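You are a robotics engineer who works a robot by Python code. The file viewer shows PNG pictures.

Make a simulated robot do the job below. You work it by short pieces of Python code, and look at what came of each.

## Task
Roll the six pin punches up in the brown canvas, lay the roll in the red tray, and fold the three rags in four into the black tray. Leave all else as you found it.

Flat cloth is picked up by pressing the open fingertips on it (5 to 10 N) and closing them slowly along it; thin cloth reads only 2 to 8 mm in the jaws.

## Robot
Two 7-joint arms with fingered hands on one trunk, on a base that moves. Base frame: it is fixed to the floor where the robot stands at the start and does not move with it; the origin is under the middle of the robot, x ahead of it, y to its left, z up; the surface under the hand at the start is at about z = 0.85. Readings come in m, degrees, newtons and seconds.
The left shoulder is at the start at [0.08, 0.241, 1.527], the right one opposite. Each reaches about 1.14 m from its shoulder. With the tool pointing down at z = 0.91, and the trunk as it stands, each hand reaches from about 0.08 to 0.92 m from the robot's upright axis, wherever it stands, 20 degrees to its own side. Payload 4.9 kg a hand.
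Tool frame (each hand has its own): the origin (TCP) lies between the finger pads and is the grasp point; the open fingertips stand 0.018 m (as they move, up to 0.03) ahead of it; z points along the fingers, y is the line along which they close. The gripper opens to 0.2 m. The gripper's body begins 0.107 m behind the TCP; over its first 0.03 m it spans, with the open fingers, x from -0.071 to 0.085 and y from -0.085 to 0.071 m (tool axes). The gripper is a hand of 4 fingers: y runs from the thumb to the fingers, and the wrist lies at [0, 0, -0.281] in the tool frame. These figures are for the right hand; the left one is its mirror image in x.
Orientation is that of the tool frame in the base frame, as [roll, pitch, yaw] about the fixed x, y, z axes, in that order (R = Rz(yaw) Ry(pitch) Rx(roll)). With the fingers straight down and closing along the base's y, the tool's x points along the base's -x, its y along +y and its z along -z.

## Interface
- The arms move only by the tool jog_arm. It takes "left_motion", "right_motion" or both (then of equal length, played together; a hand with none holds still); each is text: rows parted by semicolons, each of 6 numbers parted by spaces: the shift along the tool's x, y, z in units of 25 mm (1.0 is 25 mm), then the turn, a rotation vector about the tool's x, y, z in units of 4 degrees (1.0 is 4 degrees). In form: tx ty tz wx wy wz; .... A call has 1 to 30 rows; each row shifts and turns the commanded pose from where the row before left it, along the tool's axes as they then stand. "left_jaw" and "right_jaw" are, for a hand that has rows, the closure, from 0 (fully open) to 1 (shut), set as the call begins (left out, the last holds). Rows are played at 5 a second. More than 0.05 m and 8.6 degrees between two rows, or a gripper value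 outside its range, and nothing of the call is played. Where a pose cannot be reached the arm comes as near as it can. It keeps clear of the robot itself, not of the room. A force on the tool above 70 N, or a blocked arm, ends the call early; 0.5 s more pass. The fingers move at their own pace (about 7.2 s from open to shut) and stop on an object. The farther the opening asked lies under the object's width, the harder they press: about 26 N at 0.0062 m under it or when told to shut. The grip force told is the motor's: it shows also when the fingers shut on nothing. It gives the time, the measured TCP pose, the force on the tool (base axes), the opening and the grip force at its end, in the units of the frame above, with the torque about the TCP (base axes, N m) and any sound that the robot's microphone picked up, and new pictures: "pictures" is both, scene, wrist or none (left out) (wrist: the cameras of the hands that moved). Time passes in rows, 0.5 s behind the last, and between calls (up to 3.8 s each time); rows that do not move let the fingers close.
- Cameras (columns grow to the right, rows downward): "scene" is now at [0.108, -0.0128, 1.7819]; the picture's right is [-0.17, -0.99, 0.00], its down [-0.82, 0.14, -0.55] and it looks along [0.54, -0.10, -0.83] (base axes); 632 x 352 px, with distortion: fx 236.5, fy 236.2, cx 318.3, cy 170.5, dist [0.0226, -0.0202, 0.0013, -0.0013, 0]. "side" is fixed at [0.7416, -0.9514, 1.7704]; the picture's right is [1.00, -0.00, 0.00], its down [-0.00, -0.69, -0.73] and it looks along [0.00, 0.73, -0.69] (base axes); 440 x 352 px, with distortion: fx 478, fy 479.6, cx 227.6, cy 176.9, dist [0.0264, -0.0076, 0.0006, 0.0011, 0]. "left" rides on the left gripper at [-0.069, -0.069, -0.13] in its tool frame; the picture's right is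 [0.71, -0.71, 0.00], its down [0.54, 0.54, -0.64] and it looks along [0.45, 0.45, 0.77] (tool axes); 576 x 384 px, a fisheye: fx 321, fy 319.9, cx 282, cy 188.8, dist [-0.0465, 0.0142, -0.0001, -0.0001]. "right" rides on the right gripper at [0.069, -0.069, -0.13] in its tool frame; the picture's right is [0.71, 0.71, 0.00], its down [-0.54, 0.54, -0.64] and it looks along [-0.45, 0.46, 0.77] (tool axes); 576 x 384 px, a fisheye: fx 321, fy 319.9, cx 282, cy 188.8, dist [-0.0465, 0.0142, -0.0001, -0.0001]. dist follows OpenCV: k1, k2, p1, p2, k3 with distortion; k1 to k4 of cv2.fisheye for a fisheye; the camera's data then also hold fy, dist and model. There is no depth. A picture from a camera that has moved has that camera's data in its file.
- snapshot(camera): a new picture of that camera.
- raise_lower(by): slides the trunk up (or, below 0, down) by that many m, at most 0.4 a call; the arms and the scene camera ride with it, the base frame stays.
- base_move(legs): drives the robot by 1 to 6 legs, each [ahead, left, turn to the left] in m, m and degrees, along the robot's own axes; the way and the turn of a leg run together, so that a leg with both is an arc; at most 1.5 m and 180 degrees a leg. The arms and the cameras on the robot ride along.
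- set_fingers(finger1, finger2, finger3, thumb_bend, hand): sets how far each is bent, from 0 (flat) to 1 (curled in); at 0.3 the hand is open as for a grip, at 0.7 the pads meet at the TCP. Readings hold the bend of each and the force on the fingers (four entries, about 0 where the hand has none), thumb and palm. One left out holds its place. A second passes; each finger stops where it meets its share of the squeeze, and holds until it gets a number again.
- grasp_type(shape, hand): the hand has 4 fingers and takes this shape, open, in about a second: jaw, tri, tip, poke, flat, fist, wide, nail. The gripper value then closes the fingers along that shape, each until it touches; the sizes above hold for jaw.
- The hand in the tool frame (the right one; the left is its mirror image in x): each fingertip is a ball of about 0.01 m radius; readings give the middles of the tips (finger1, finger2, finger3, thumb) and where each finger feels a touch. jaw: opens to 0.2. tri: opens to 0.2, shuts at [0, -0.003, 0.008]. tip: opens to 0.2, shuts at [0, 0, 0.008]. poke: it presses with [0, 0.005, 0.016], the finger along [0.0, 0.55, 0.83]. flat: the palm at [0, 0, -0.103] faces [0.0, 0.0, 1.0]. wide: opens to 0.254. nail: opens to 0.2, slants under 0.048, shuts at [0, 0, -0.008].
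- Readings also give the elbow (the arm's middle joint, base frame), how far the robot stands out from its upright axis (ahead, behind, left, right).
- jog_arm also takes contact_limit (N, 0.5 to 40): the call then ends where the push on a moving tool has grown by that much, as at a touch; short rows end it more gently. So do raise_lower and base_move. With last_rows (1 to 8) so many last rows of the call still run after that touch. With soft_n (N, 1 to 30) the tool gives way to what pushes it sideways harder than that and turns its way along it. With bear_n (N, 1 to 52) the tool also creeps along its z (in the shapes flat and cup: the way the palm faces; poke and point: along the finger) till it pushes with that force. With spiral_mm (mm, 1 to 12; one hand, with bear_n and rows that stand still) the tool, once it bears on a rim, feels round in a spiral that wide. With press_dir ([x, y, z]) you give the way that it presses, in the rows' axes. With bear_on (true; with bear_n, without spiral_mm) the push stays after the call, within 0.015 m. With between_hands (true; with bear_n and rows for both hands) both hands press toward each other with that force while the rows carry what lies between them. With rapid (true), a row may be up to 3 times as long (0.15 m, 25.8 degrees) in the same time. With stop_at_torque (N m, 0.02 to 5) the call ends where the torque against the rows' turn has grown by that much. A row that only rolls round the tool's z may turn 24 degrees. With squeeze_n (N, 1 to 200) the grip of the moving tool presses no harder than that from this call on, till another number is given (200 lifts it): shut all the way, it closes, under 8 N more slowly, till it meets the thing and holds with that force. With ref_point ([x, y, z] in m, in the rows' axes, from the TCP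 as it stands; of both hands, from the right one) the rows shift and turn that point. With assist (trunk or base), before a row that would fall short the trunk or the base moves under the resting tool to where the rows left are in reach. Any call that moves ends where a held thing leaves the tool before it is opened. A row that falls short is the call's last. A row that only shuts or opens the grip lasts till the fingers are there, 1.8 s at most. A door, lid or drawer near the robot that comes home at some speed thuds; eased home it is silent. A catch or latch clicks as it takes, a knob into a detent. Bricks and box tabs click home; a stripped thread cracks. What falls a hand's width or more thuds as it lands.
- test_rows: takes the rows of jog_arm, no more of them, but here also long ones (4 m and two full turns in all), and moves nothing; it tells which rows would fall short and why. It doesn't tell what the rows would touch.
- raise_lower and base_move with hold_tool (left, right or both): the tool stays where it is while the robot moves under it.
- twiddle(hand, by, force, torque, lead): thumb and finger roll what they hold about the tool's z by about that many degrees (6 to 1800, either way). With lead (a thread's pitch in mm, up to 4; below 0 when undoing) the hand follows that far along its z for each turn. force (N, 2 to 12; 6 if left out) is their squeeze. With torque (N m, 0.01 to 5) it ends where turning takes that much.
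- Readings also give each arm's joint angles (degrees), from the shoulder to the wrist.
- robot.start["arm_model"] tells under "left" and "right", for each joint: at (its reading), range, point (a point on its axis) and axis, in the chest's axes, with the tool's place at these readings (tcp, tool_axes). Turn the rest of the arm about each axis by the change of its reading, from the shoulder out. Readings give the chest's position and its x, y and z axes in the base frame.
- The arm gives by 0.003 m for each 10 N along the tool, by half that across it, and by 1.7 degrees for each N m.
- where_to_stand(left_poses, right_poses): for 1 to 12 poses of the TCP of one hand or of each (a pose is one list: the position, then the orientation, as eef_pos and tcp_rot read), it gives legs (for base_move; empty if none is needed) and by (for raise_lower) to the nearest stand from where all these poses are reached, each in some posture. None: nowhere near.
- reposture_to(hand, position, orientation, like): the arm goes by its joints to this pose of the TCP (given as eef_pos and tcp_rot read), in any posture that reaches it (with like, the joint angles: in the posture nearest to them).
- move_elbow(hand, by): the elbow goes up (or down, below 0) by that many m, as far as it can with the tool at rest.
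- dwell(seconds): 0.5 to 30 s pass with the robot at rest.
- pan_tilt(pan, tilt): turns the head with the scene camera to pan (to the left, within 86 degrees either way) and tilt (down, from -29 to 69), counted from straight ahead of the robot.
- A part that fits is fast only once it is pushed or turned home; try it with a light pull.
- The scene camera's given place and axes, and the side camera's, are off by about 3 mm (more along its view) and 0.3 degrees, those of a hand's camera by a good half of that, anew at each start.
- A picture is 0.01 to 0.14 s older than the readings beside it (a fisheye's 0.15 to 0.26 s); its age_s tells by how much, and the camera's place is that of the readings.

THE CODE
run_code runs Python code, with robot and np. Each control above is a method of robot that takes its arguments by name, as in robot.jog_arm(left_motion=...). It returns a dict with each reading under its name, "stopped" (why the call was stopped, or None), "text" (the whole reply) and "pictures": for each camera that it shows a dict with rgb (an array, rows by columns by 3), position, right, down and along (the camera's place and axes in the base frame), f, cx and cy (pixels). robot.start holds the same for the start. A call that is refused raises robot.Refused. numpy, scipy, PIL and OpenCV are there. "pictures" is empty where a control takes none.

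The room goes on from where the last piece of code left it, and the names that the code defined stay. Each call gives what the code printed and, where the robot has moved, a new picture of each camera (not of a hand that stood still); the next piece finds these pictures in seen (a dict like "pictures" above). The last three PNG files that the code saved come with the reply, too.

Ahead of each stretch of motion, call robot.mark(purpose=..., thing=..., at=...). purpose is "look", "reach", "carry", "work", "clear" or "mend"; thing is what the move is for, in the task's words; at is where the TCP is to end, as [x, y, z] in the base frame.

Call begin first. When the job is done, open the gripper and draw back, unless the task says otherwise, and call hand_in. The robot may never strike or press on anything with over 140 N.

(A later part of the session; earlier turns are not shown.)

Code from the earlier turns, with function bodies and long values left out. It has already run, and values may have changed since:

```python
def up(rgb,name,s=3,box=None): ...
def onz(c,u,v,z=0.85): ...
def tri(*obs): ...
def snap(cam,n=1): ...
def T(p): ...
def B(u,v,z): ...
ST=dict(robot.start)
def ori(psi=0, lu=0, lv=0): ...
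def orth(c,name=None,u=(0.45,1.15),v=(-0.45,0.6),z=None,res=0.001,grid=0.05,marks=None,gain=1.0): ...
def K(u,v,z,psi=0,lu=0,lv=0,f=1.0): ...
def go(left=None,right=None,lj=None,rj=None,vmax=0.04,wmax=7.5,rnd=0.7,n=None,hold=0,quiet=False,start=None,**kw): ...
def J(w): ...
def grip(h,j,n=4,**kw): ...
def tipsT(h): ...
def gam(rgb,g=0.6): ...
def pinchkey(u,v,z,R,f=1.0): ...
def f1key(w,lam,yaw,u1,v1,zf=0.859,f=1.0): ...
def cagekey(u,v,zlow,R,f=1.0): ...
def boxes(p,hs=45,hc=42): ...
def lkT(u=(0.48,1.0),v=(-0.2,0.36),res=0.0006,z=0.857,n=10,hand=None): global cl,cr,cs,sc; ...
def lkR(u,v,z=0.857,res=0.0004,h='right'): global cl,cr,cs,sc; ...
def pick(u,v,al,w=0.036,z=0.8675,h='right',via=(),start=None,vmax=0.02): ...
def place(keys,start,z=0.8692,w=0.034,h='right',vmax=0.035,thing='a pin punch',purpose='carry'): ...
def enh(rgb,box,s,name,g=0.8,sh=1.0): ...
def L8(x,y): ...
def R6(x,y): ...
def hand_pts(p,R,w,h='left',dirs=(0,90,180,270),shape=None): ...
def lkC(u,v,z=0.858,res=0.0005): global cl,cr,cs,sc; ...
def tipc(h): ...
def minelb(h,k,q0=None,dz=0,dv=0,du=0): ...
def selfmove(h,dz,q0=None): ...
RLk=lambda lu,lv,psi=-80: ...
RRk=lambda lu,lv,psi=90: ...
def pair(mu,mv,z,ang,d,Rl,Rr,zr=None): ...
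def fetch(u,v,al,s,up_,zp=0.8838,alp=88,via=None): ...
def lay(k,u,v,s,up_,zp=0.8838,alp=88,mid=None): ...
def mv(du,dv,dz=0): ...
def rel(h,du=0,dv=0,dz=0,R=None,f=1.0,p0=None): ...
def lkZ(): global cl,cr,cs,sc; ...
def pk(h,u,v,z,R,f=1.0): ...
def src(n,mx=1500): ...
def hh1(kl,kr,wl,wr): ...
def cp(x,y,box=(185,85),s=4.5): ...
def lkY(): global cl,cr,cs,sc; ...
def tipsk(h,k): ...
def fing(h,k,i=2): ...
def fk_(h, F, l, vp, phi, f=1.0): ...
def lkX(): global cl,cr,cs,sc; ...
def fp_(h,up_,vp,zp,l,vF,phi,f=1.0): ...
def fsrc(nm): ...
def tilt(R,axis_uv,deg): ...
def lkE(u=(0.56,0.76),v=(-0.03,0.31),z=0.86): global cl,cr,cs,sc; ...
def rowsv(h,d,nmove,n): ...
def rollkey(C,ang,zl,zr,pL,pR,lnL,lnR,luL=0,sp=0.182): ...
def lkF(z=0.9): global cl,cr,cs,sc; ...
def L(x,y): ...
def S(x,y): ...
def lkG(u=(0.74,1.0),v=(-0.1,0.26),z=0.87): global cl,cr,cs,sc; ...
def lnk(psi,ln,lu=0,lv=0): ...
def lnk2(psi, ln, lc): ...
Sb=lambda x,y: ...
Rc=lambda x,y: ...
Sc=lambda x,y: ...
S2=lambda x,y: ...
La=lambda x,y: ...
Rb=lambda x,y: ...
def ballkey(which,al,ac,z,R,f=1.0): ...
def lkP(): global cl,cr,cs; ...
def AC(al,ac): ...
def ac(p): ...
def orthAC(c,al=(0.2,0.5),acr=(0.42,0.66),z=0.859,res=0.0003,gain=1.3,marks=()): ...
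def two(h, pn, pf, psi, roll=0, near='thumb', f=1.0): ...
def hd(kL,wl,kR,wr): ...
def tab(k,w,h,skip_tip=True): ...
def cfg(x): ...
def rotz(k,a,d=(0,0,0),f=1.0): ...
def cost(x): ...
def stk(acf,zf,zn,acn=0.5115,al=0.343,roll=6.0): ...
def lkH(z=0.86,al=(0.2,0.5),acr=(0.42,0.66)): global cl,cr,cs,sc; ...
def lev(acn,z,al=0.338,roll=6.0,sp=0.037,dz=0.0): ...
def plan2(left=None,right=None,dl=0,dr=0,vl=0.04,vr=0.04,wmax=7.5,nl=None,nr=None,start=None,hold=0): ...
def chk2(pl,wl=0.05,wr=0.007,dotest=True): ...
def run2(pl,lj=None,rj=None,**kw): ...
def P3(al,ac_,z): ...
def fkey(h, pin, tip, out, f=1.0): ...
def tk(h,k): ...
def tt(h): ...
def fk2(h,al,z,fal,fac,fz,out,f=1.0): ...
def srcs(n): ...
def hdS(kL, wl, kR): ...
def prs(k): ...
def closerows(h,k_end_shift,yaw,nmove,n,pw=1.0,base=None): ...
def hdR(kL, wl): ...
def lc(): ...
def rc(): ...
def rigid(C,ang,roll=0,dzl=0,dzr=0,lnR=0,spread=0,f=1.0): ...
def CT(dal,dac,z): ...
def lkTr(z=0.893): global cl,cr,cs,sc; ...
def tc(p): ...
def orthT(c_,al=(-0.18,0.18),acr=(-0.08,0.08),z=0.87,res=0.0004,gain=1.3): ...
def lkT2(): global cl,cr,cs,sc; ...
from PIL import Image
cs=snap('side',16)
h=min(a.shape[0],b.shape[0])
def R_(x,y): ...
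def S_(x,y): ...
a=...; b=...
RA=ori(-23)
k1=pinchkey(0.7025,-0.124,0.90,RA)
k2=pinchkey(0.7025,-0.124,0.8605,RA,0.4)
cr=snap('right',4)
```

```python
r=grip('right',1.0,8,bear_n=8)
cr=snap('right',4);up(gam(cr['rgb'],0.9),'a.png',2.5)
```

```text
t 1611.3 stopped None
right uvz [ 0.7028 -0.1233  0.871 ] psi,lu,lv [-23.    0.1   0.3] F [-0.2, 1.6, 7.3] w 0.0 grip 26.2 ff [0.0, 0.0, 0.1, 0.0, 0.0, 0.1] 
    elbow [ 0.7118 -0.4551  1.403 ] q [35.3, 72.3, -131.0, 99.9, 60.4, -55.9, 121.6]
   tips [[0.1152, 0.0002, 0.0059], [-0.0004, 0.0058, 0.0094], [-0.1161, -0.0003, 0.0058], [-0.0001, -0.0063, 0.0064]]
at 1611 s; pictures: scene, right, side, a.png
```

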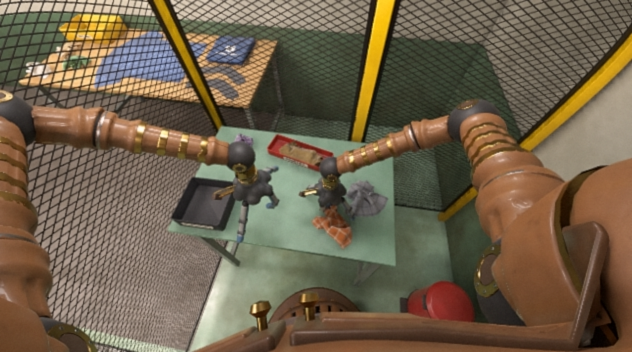

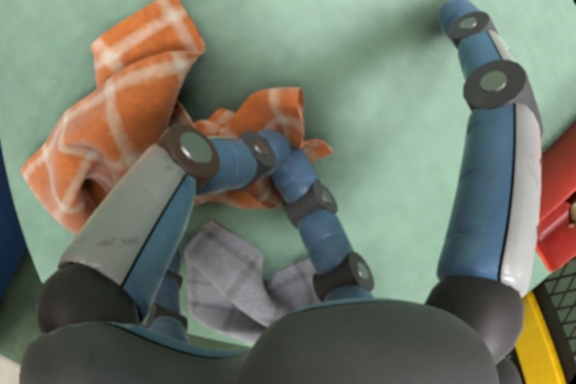

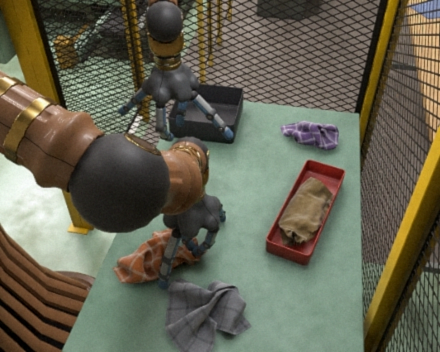

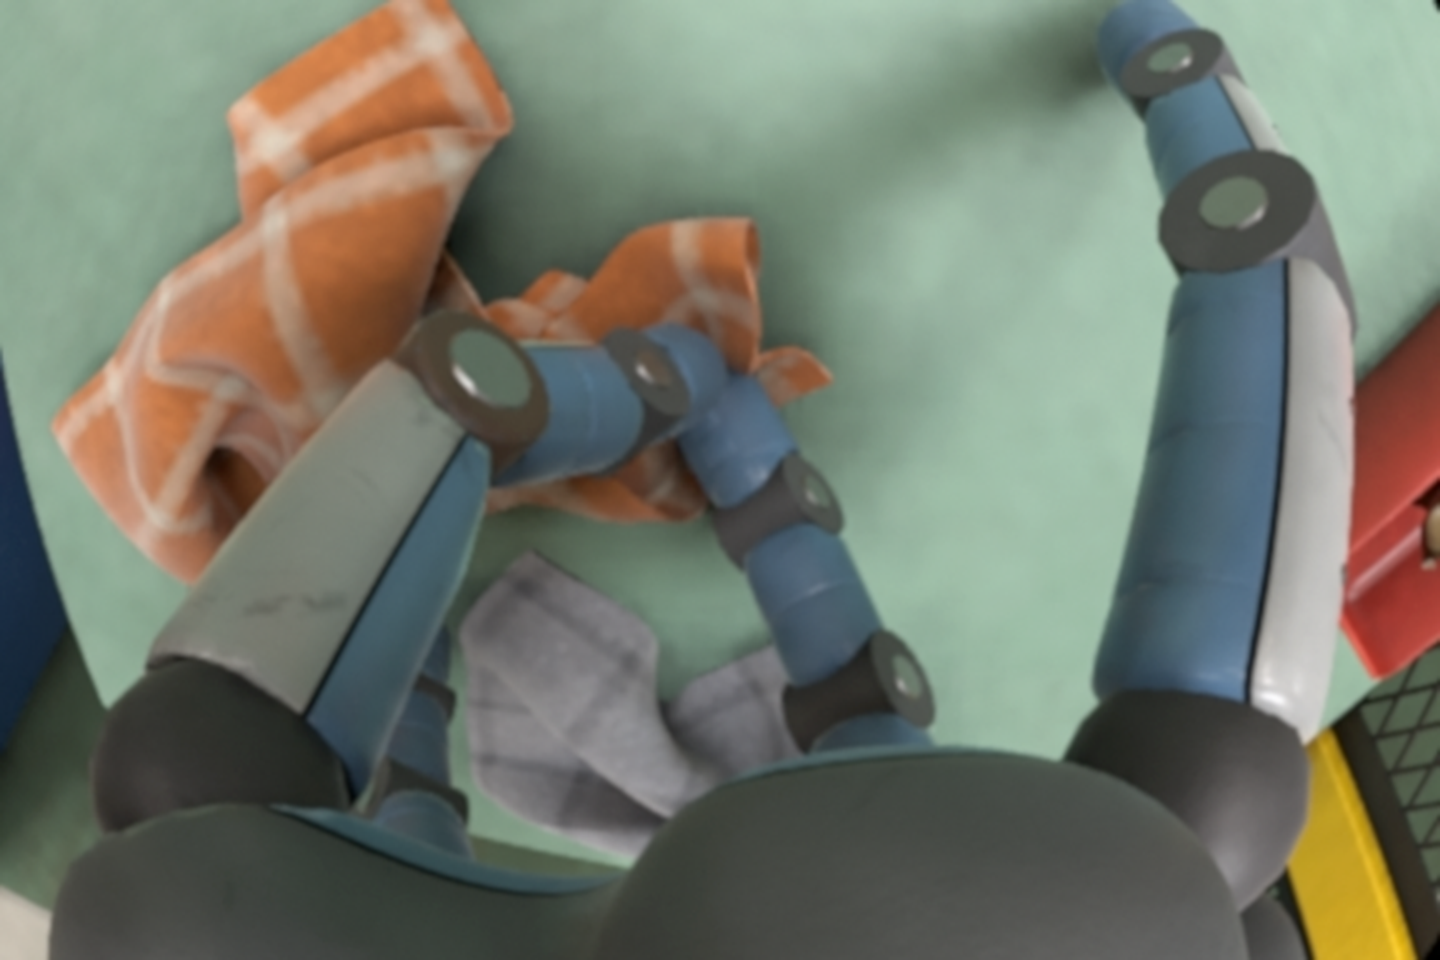

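```python
robot.mark(purpose="work",thing="orange rag",at=[float(x) for x in B(0.66,-0.10,1.22)])
pl=plan2(right=[K(0.70,-0.122,0.91,-23,f=0.5),K(0.68,-0.11,1.0,-23)],vr=0.025)
chk2(pl,0.042,0.0,False)
r=run2(pl)
cr=snap('right',4);cl=snap('left',4);up(np.hstack([gam(cl['rgb'],0.9),gam(cr['rgb'],0.9)]),'a.png',1.7)
print(ST['right_fingertips'])
```

```text
hand-hand [93, 90, 86, 81, 73, 68, 66, 60, 56]
right black,red,table,lf,bf [265.8 112.3   5.7 530.1 357.1] [5 0 0 8 0]
   elbow v -0.47 -0.453 q [  37.   82. -124.  115.   66.  -64.  127.]
t 1613.6 stopped None
right uvz [ 0.6797 -0.1108  0.9963] psi,lu,lv [-23.1  -0.   -0.1] F [0.0, 0.1, -2.3] w 0.001 grip 2.4 ff [0.0, 0.0, 0.0, 0.0, 0.1, 0.0] 
    elbow [ 0.7303 -0.473   1.479 ] q [37.2, 81.9, -124.6, 115.7, 65.3, -63.4, 128.1]
    err right [-0.0003 -0.0008 -0.0037] 0.14 rows 9
    ['stops so far: 1']
[[0.1262, 0.0005, 0.0011], [-0.0003, 0.0068, 0.0082], [-0.1262, 0.0002, 0.0009], [-0.0001, -0.0095, 0.006]]
at 1614 s; pictures: scene, right, side, a.png
```

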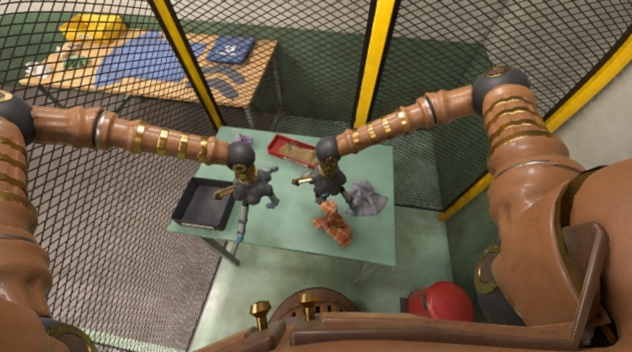

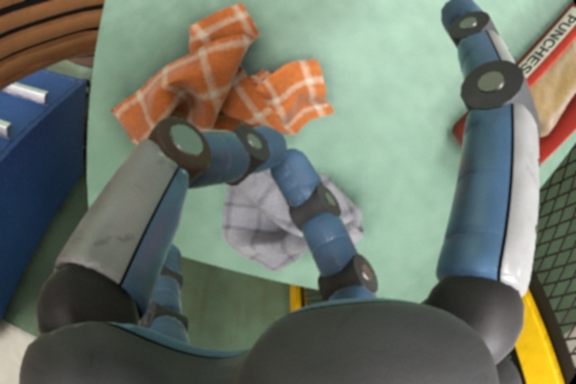

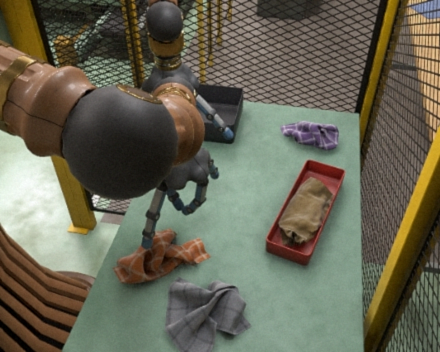

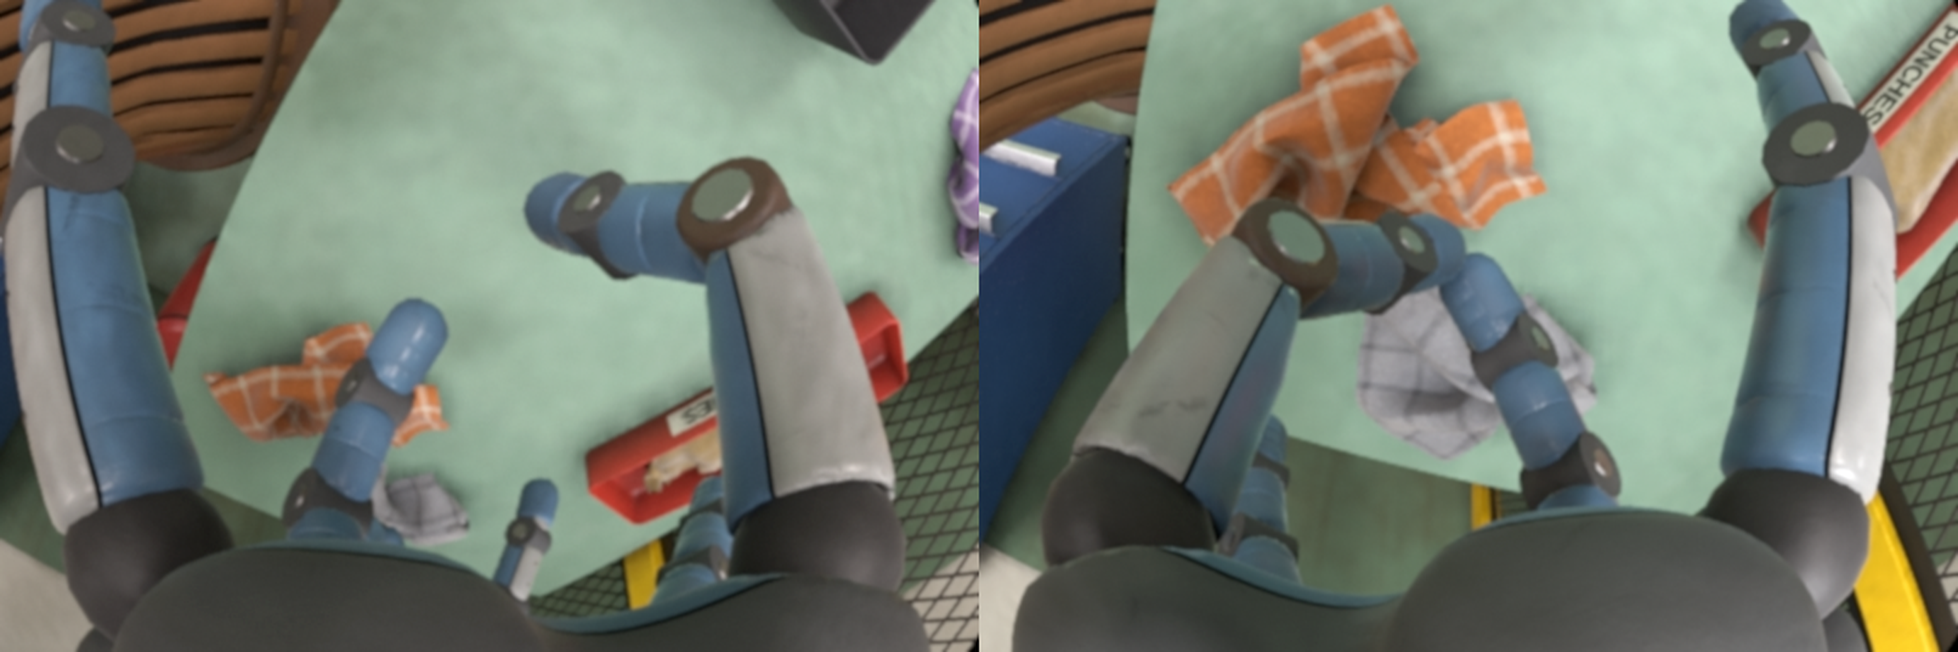

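```python
cr=snap('right',8);cs=snap('side',12)
Image.fromarray(np.hstack([orth(c,None,u=(0.60,0.76),v=(-0.21,-0.05),z=0.858,res=0.00017,gain=1.15,grid=0.02) for c in (cr,cs)])).save('c.png')
a=enh(cr['rgb'],(205,35,345,150),7,None,0.9,1.5); b=enh(cs['rgb'],(160,228,216,274),17.5,None,0.85,1.2)
h=min(a.shape[0],b.shape[0]); Image.fromarray(np.hstack([a[:h],b[:h]])).save('a.png')
```

```text
at 1614 s; pictures: c.png, a.png
```

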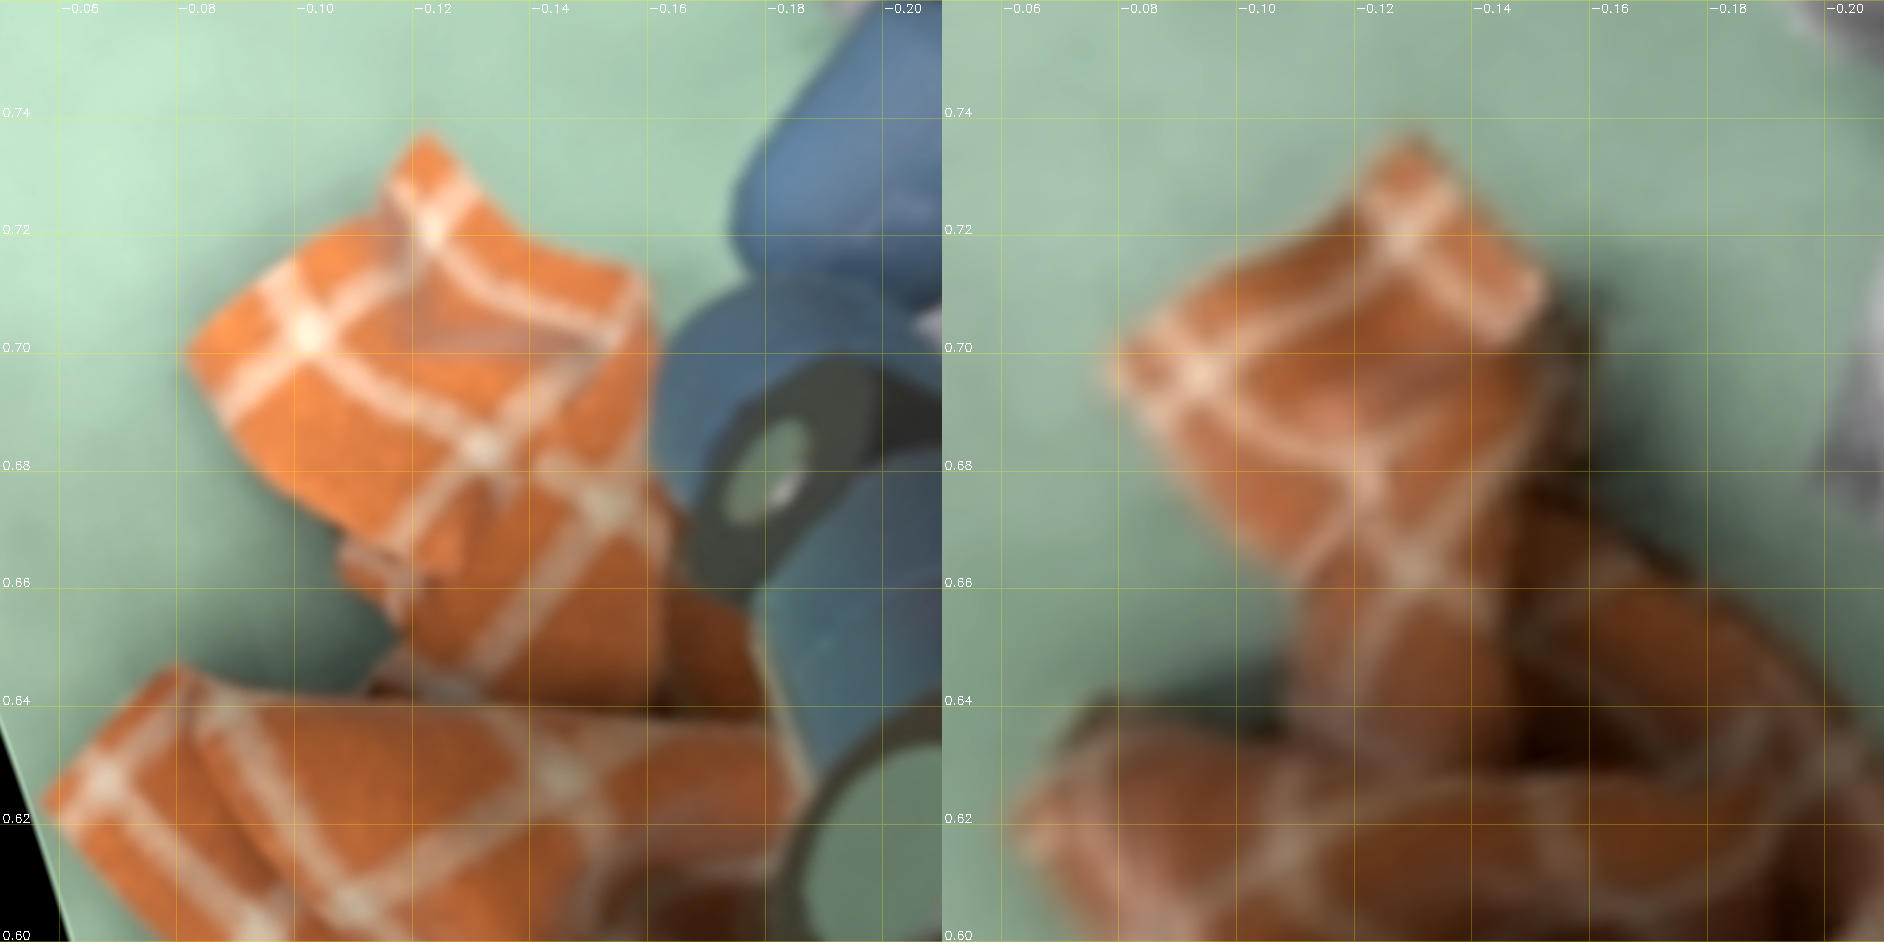

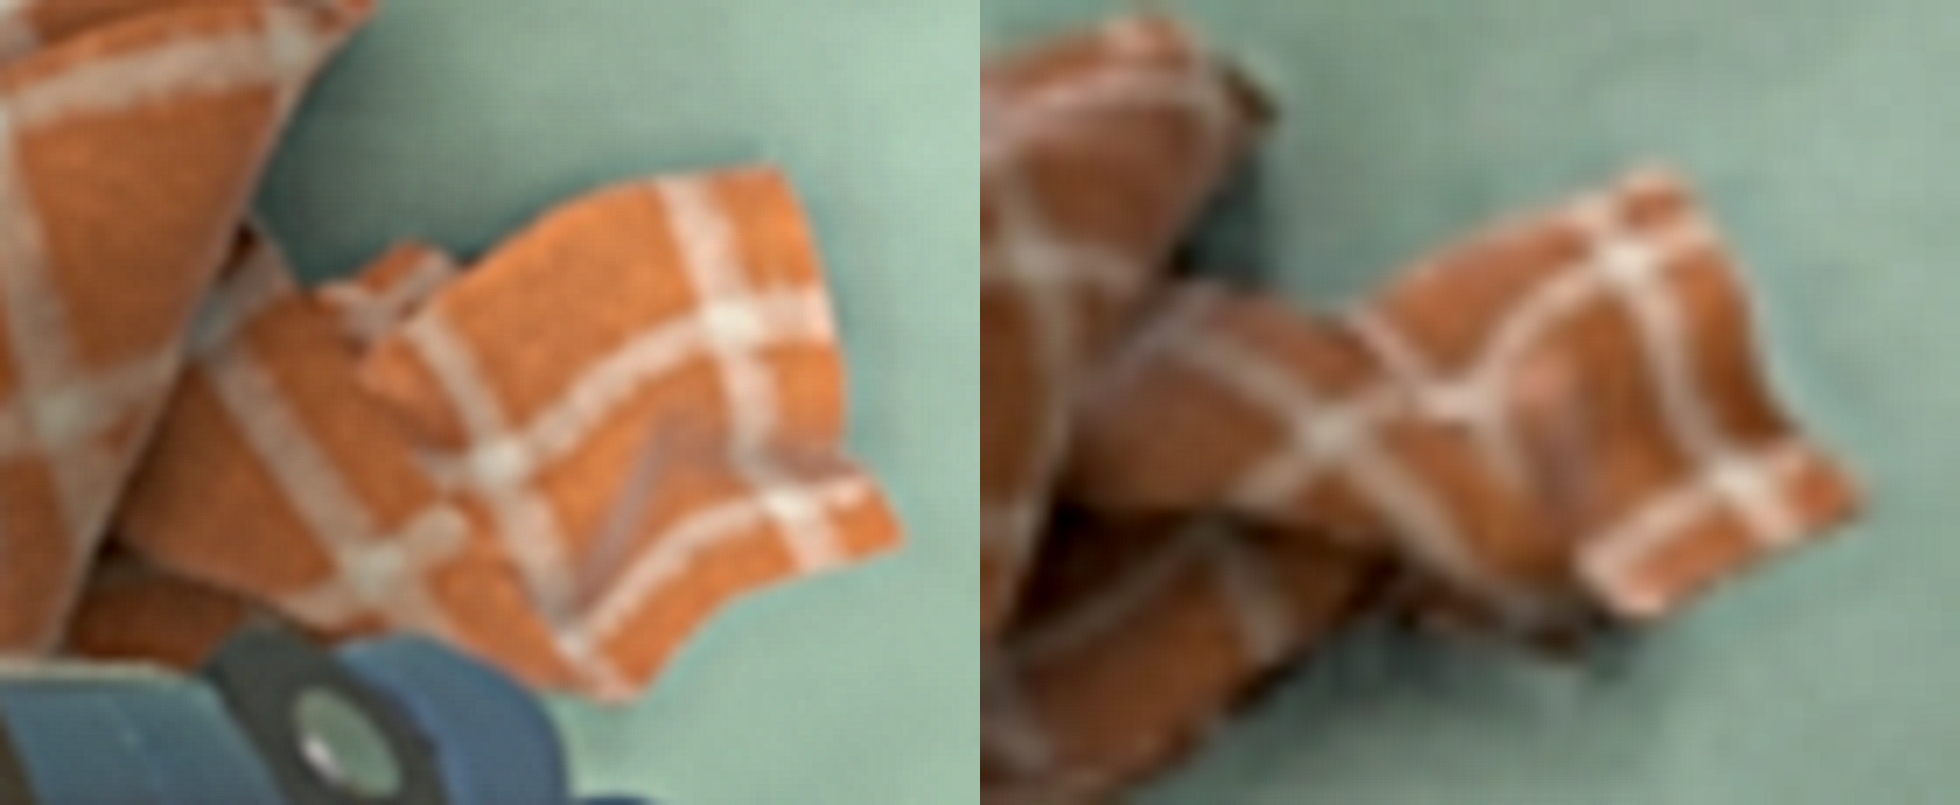

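```python
RA=ori(-35)
robot.mark(purpose="mend",thing="orange rag",at=[float(x) for x in B(0.689,-0.107,0.868)])
k1=pinchkey(0.689,-0.107,0.905,RA);k2=pinchkey(0.689,-0.107,0.860,RA,0.4)
r=go(right=[k1,k2],rj=J(0.044),vmax=0.022,hold=1,n=11)
print(tipsT('right'),ST['right_finger forces'])
cr=snap('right',4);up(gam(cr['rgb'],0.9),'a.png',2.5)
```

```text
t 1616.1 stopped None
right uvz [ 0.6893 -0.1071  0.87  ] psi,lu,lv [-35.1   0.1   0.3] F [0.1, -2.9, 2.0] w 0.0442 grip 0.0 ff [0.0, 0.0, 0.1, 0.0, 0.0, 0.0] 
    elbow [ 0.7058 -0.45    1.386 ] q [35.0, 69.6, -128.9, 100.2, 58.4, -59.0, 134.6]
    err right [ 0.0003 -0.0001  0.002 ] 0.33 rows 12
    ["right joints allow a turn about the tool's z of: [160.0, -320.0]", 'stops so far: 1']
[array([0.774 , 0.0126, 0.8826]), array([ 0.7147, -0.1246,  0.8622]), array([ 0.6058, -0.2264,  0.8843]), array([ 0.6636, -0.0885,  0.8619])] [0.0, 0.0, 0.1, 0.0, 0.0, 0.0]
at 1616 s; pictures: scene, right, side, a.png
```

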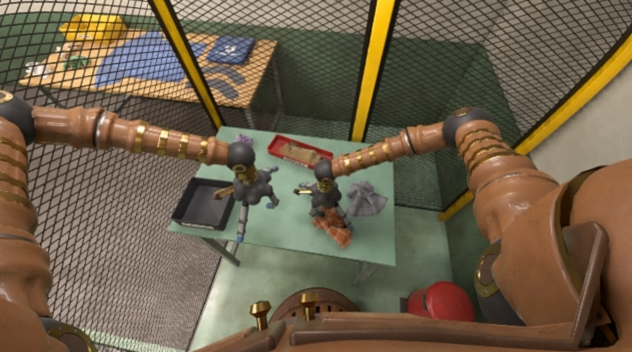

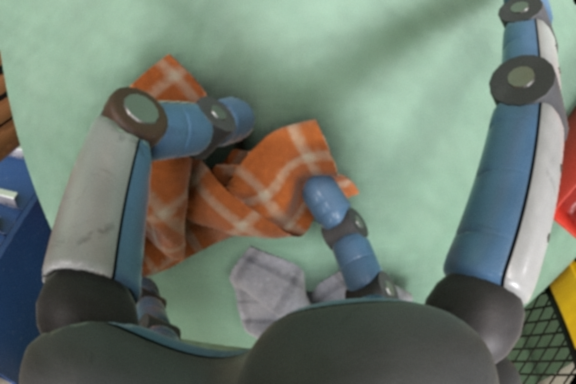

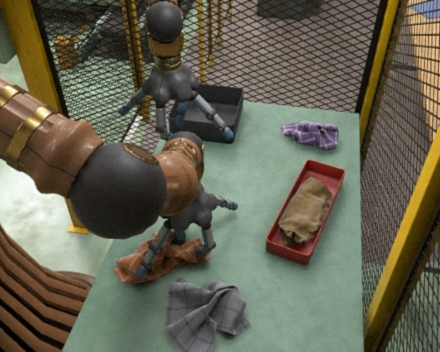

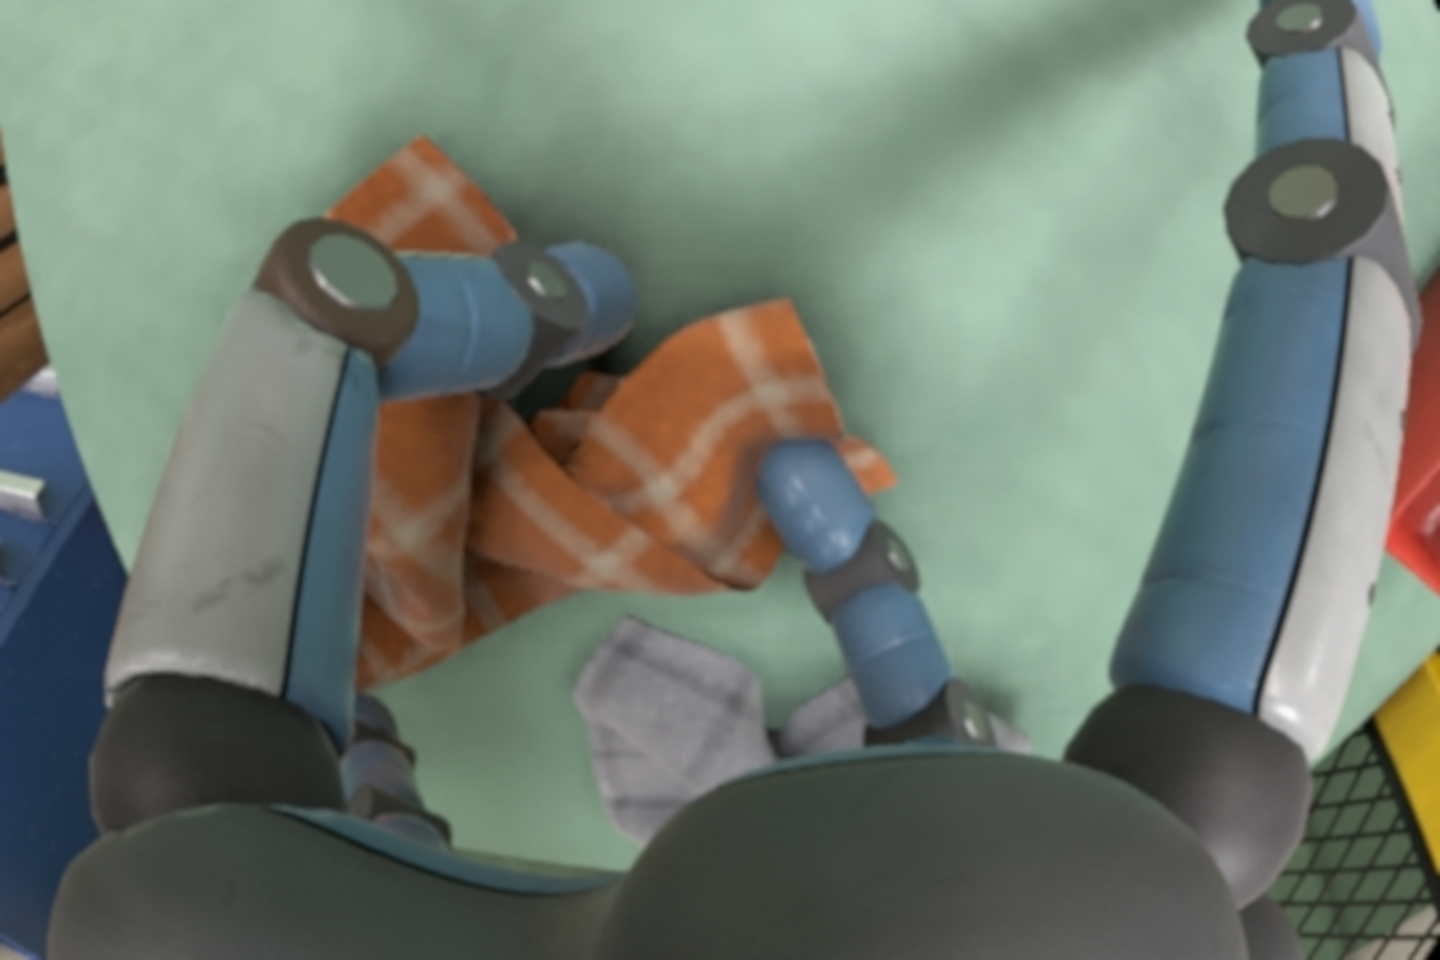

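```python
r=grip('right',1.0,10,bear_n=7)
cr=snap('right',4);up(gam(cr['rgb'],0.9),'a.png',2.5)
```

```text
t 1620.1 stopped None
right uvz [ 0.6888 -0.1067  0.87  ] psi,lu,lv [-35.1   0.1   0.3] F [1.0, 0.8, 7.5] w 0.0 grip 26.0 ff [0.0, 0.0, 0.0, 0.0, 0.8, 0.0] 
    elbow [ 0.7049 -0.4502  1.385 ] q [35.1, 69.5, -128.8, 100.1, 58.3, -59.1, 134.5]
   tips [[0.1159, -0.0004, 0.0058], [0.0005, 0.0116, 0.0077], [-0.1162, -0.0003, 0.0058], [0.0004, -0.008, 0.0093]]
at 1620 s; pictures: scene, right, side, a.png
```

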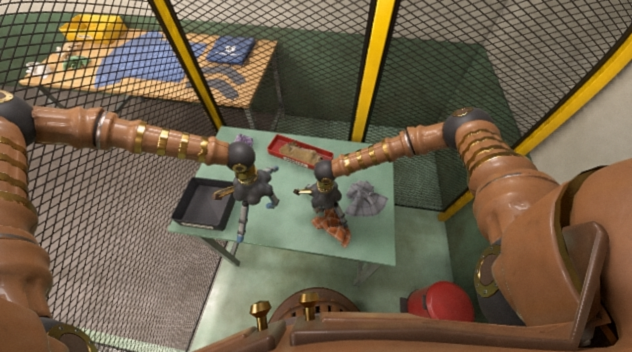

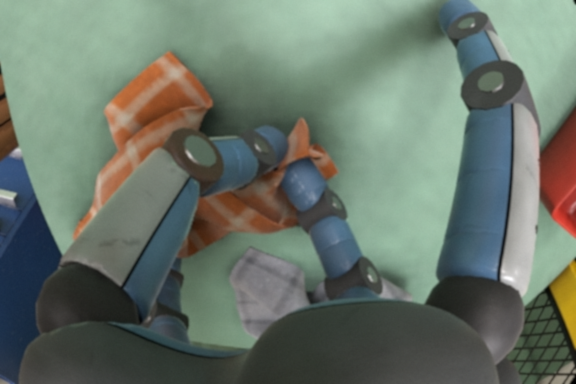

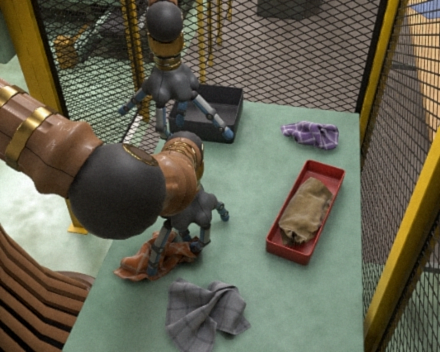

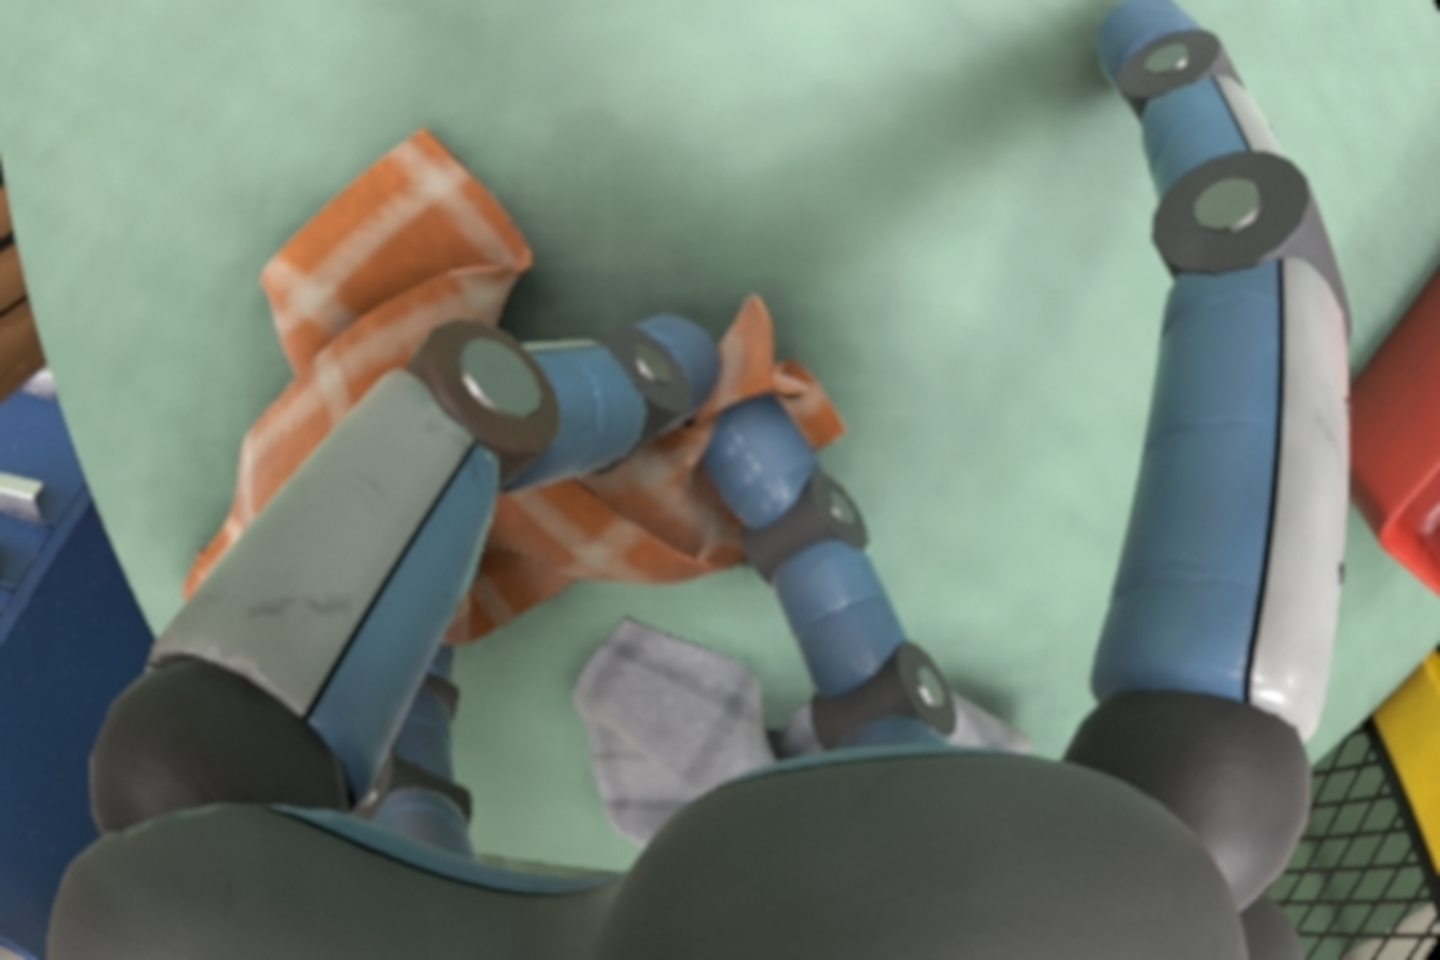

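```python
robot.mark(purpose="work",thing="orange rag",at=[float(x) for x in B(0.66,-0.11,1.20)])
pl=plan2(right=[K(0.688,-0.107,0.91,-35,f=0.5),K(0.66,-0.11,1.20,-25)],vr=0.03)
chk2(pl,0.042,0.0,False)
r=run2(pl)
cr=snap('right',4);cl=snap('left',4);up(np.hstack([gam(cl['rgb'],0.9),gam(cr['rgb'],0.9)]),'a.png',1.7)
cs=snap('side',8);sc=snap('scene',8)
print(ST['right_fingertips'])
```

```text
hand-hand [81, 79, 76, 70, 65, 66, 62, 58, 61, 67, 76, 68, 64, 64, 66]
right black,red,table,lf,bf [271.  103.    5.6 532.2 346.9] [ 3  0  0 14  0]
   elbow v -0.502 -0.449 q [  42.   95. -106.  129.   84.  -74.  131.]
t 1623.6 stopped None
right uvz [ 0.6601 -0.1125  1.1974] psi,lu,lv [-25.   -0.3  -0.5] F [0.4, 0.7, -1.1] w 0.0 grip 26.0 ff [0.1, 0.0, 0.0, 0.0, 0.0, 0.0] 
    elbow [ 0.7274 -0.5071  1.598 ] q [42.2, 95.9, -106.1, 131.0, 83.1, -73.7, 132.0]
    err right [ 0.0001 -0.0025 -0.0026] 0.61 rows 15
    ['stops so far: 1']
[[0.1159, -0.0004, 0.0058], [0.0005, 0.0116, 0.0077], [-0.1161, 0.0003, 0.0072], [0.0004, -0.008, 0.0093]]
at 1627 s; pictures: scene, right, side, a.png
```

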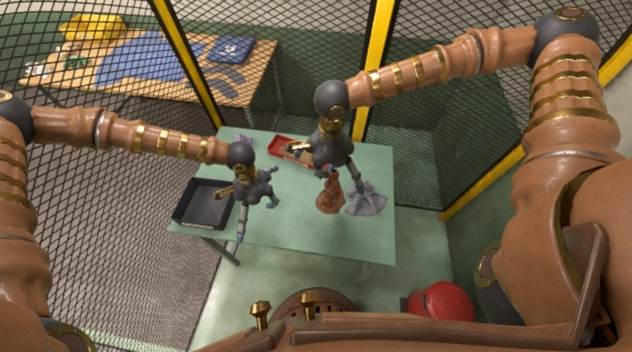

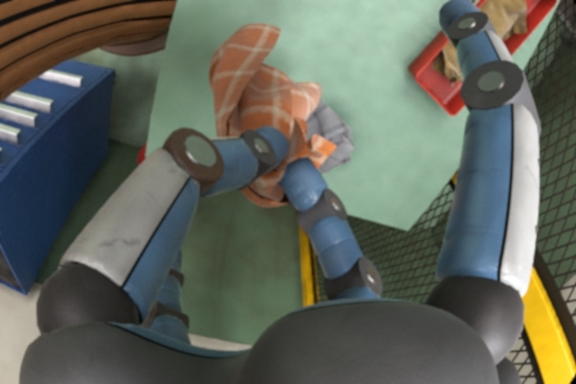

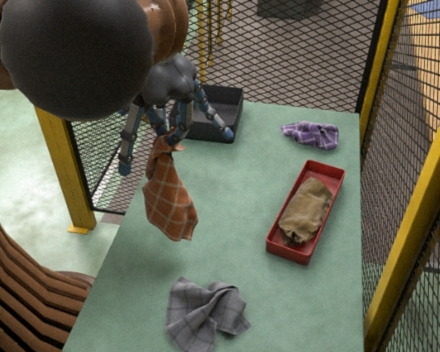

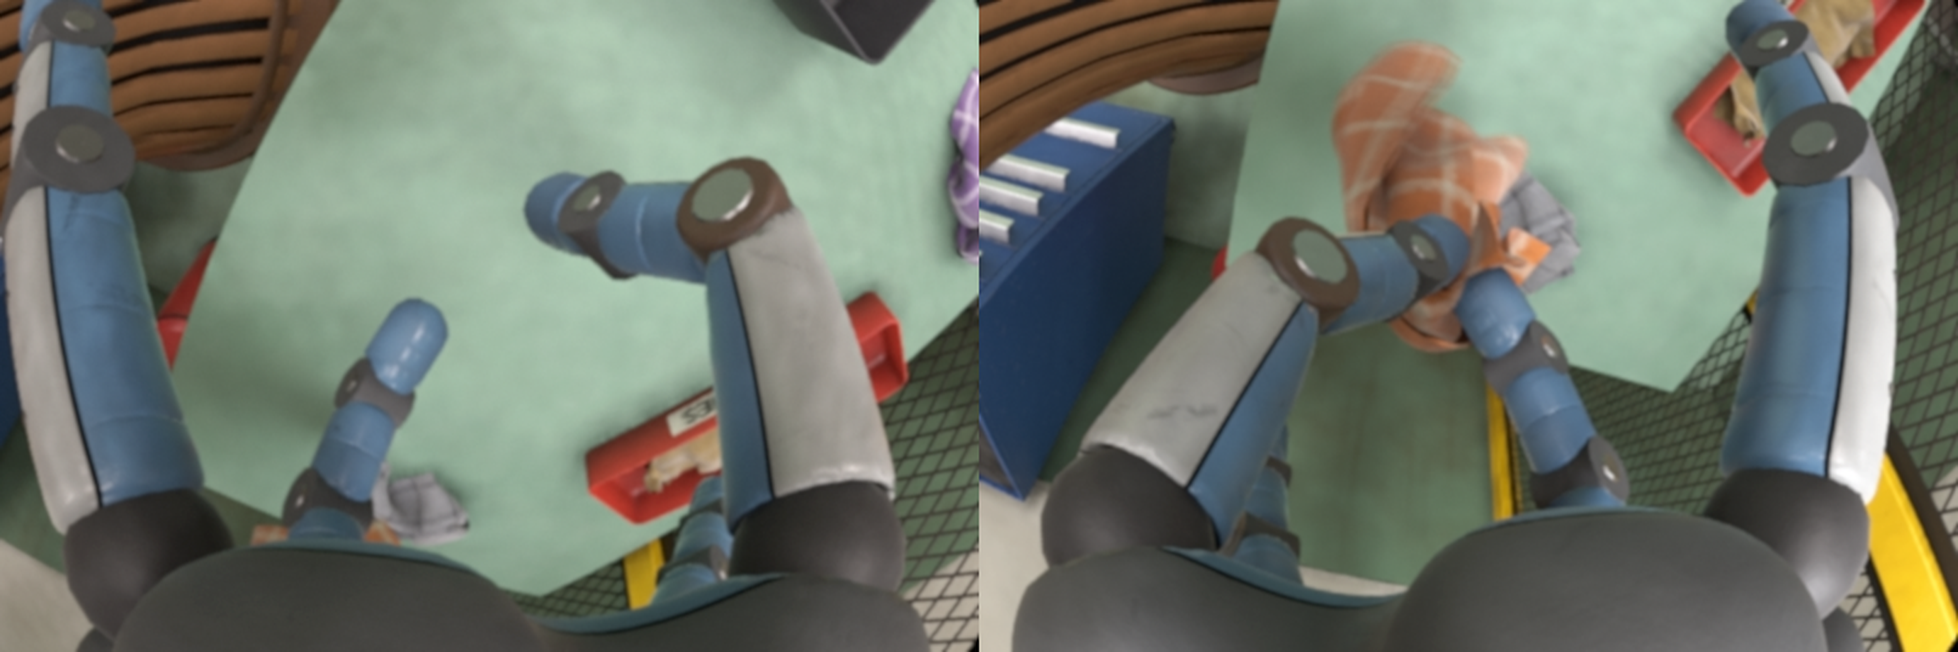

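```python
cr=snap('right',5);cs=snap('side',8);sc=snap('scene',8)
a=enh(cs['rgb'],(115,125,225,255),7,None,0.75,1.2); b=enh(sc['rgb'],(300,155,365,232),11.8,None,0.75,1.2)
h=min(a.shape[0],b.shape[0]); Image.fromarray(np.hstack([a[:h],b[:h]])).save('a.png')
enh(cr['rgb'],(170,0,390,230),5,'b.png',0.85,1.2)
```

```text
at 1627 s; pictures: a.png, b.png
```

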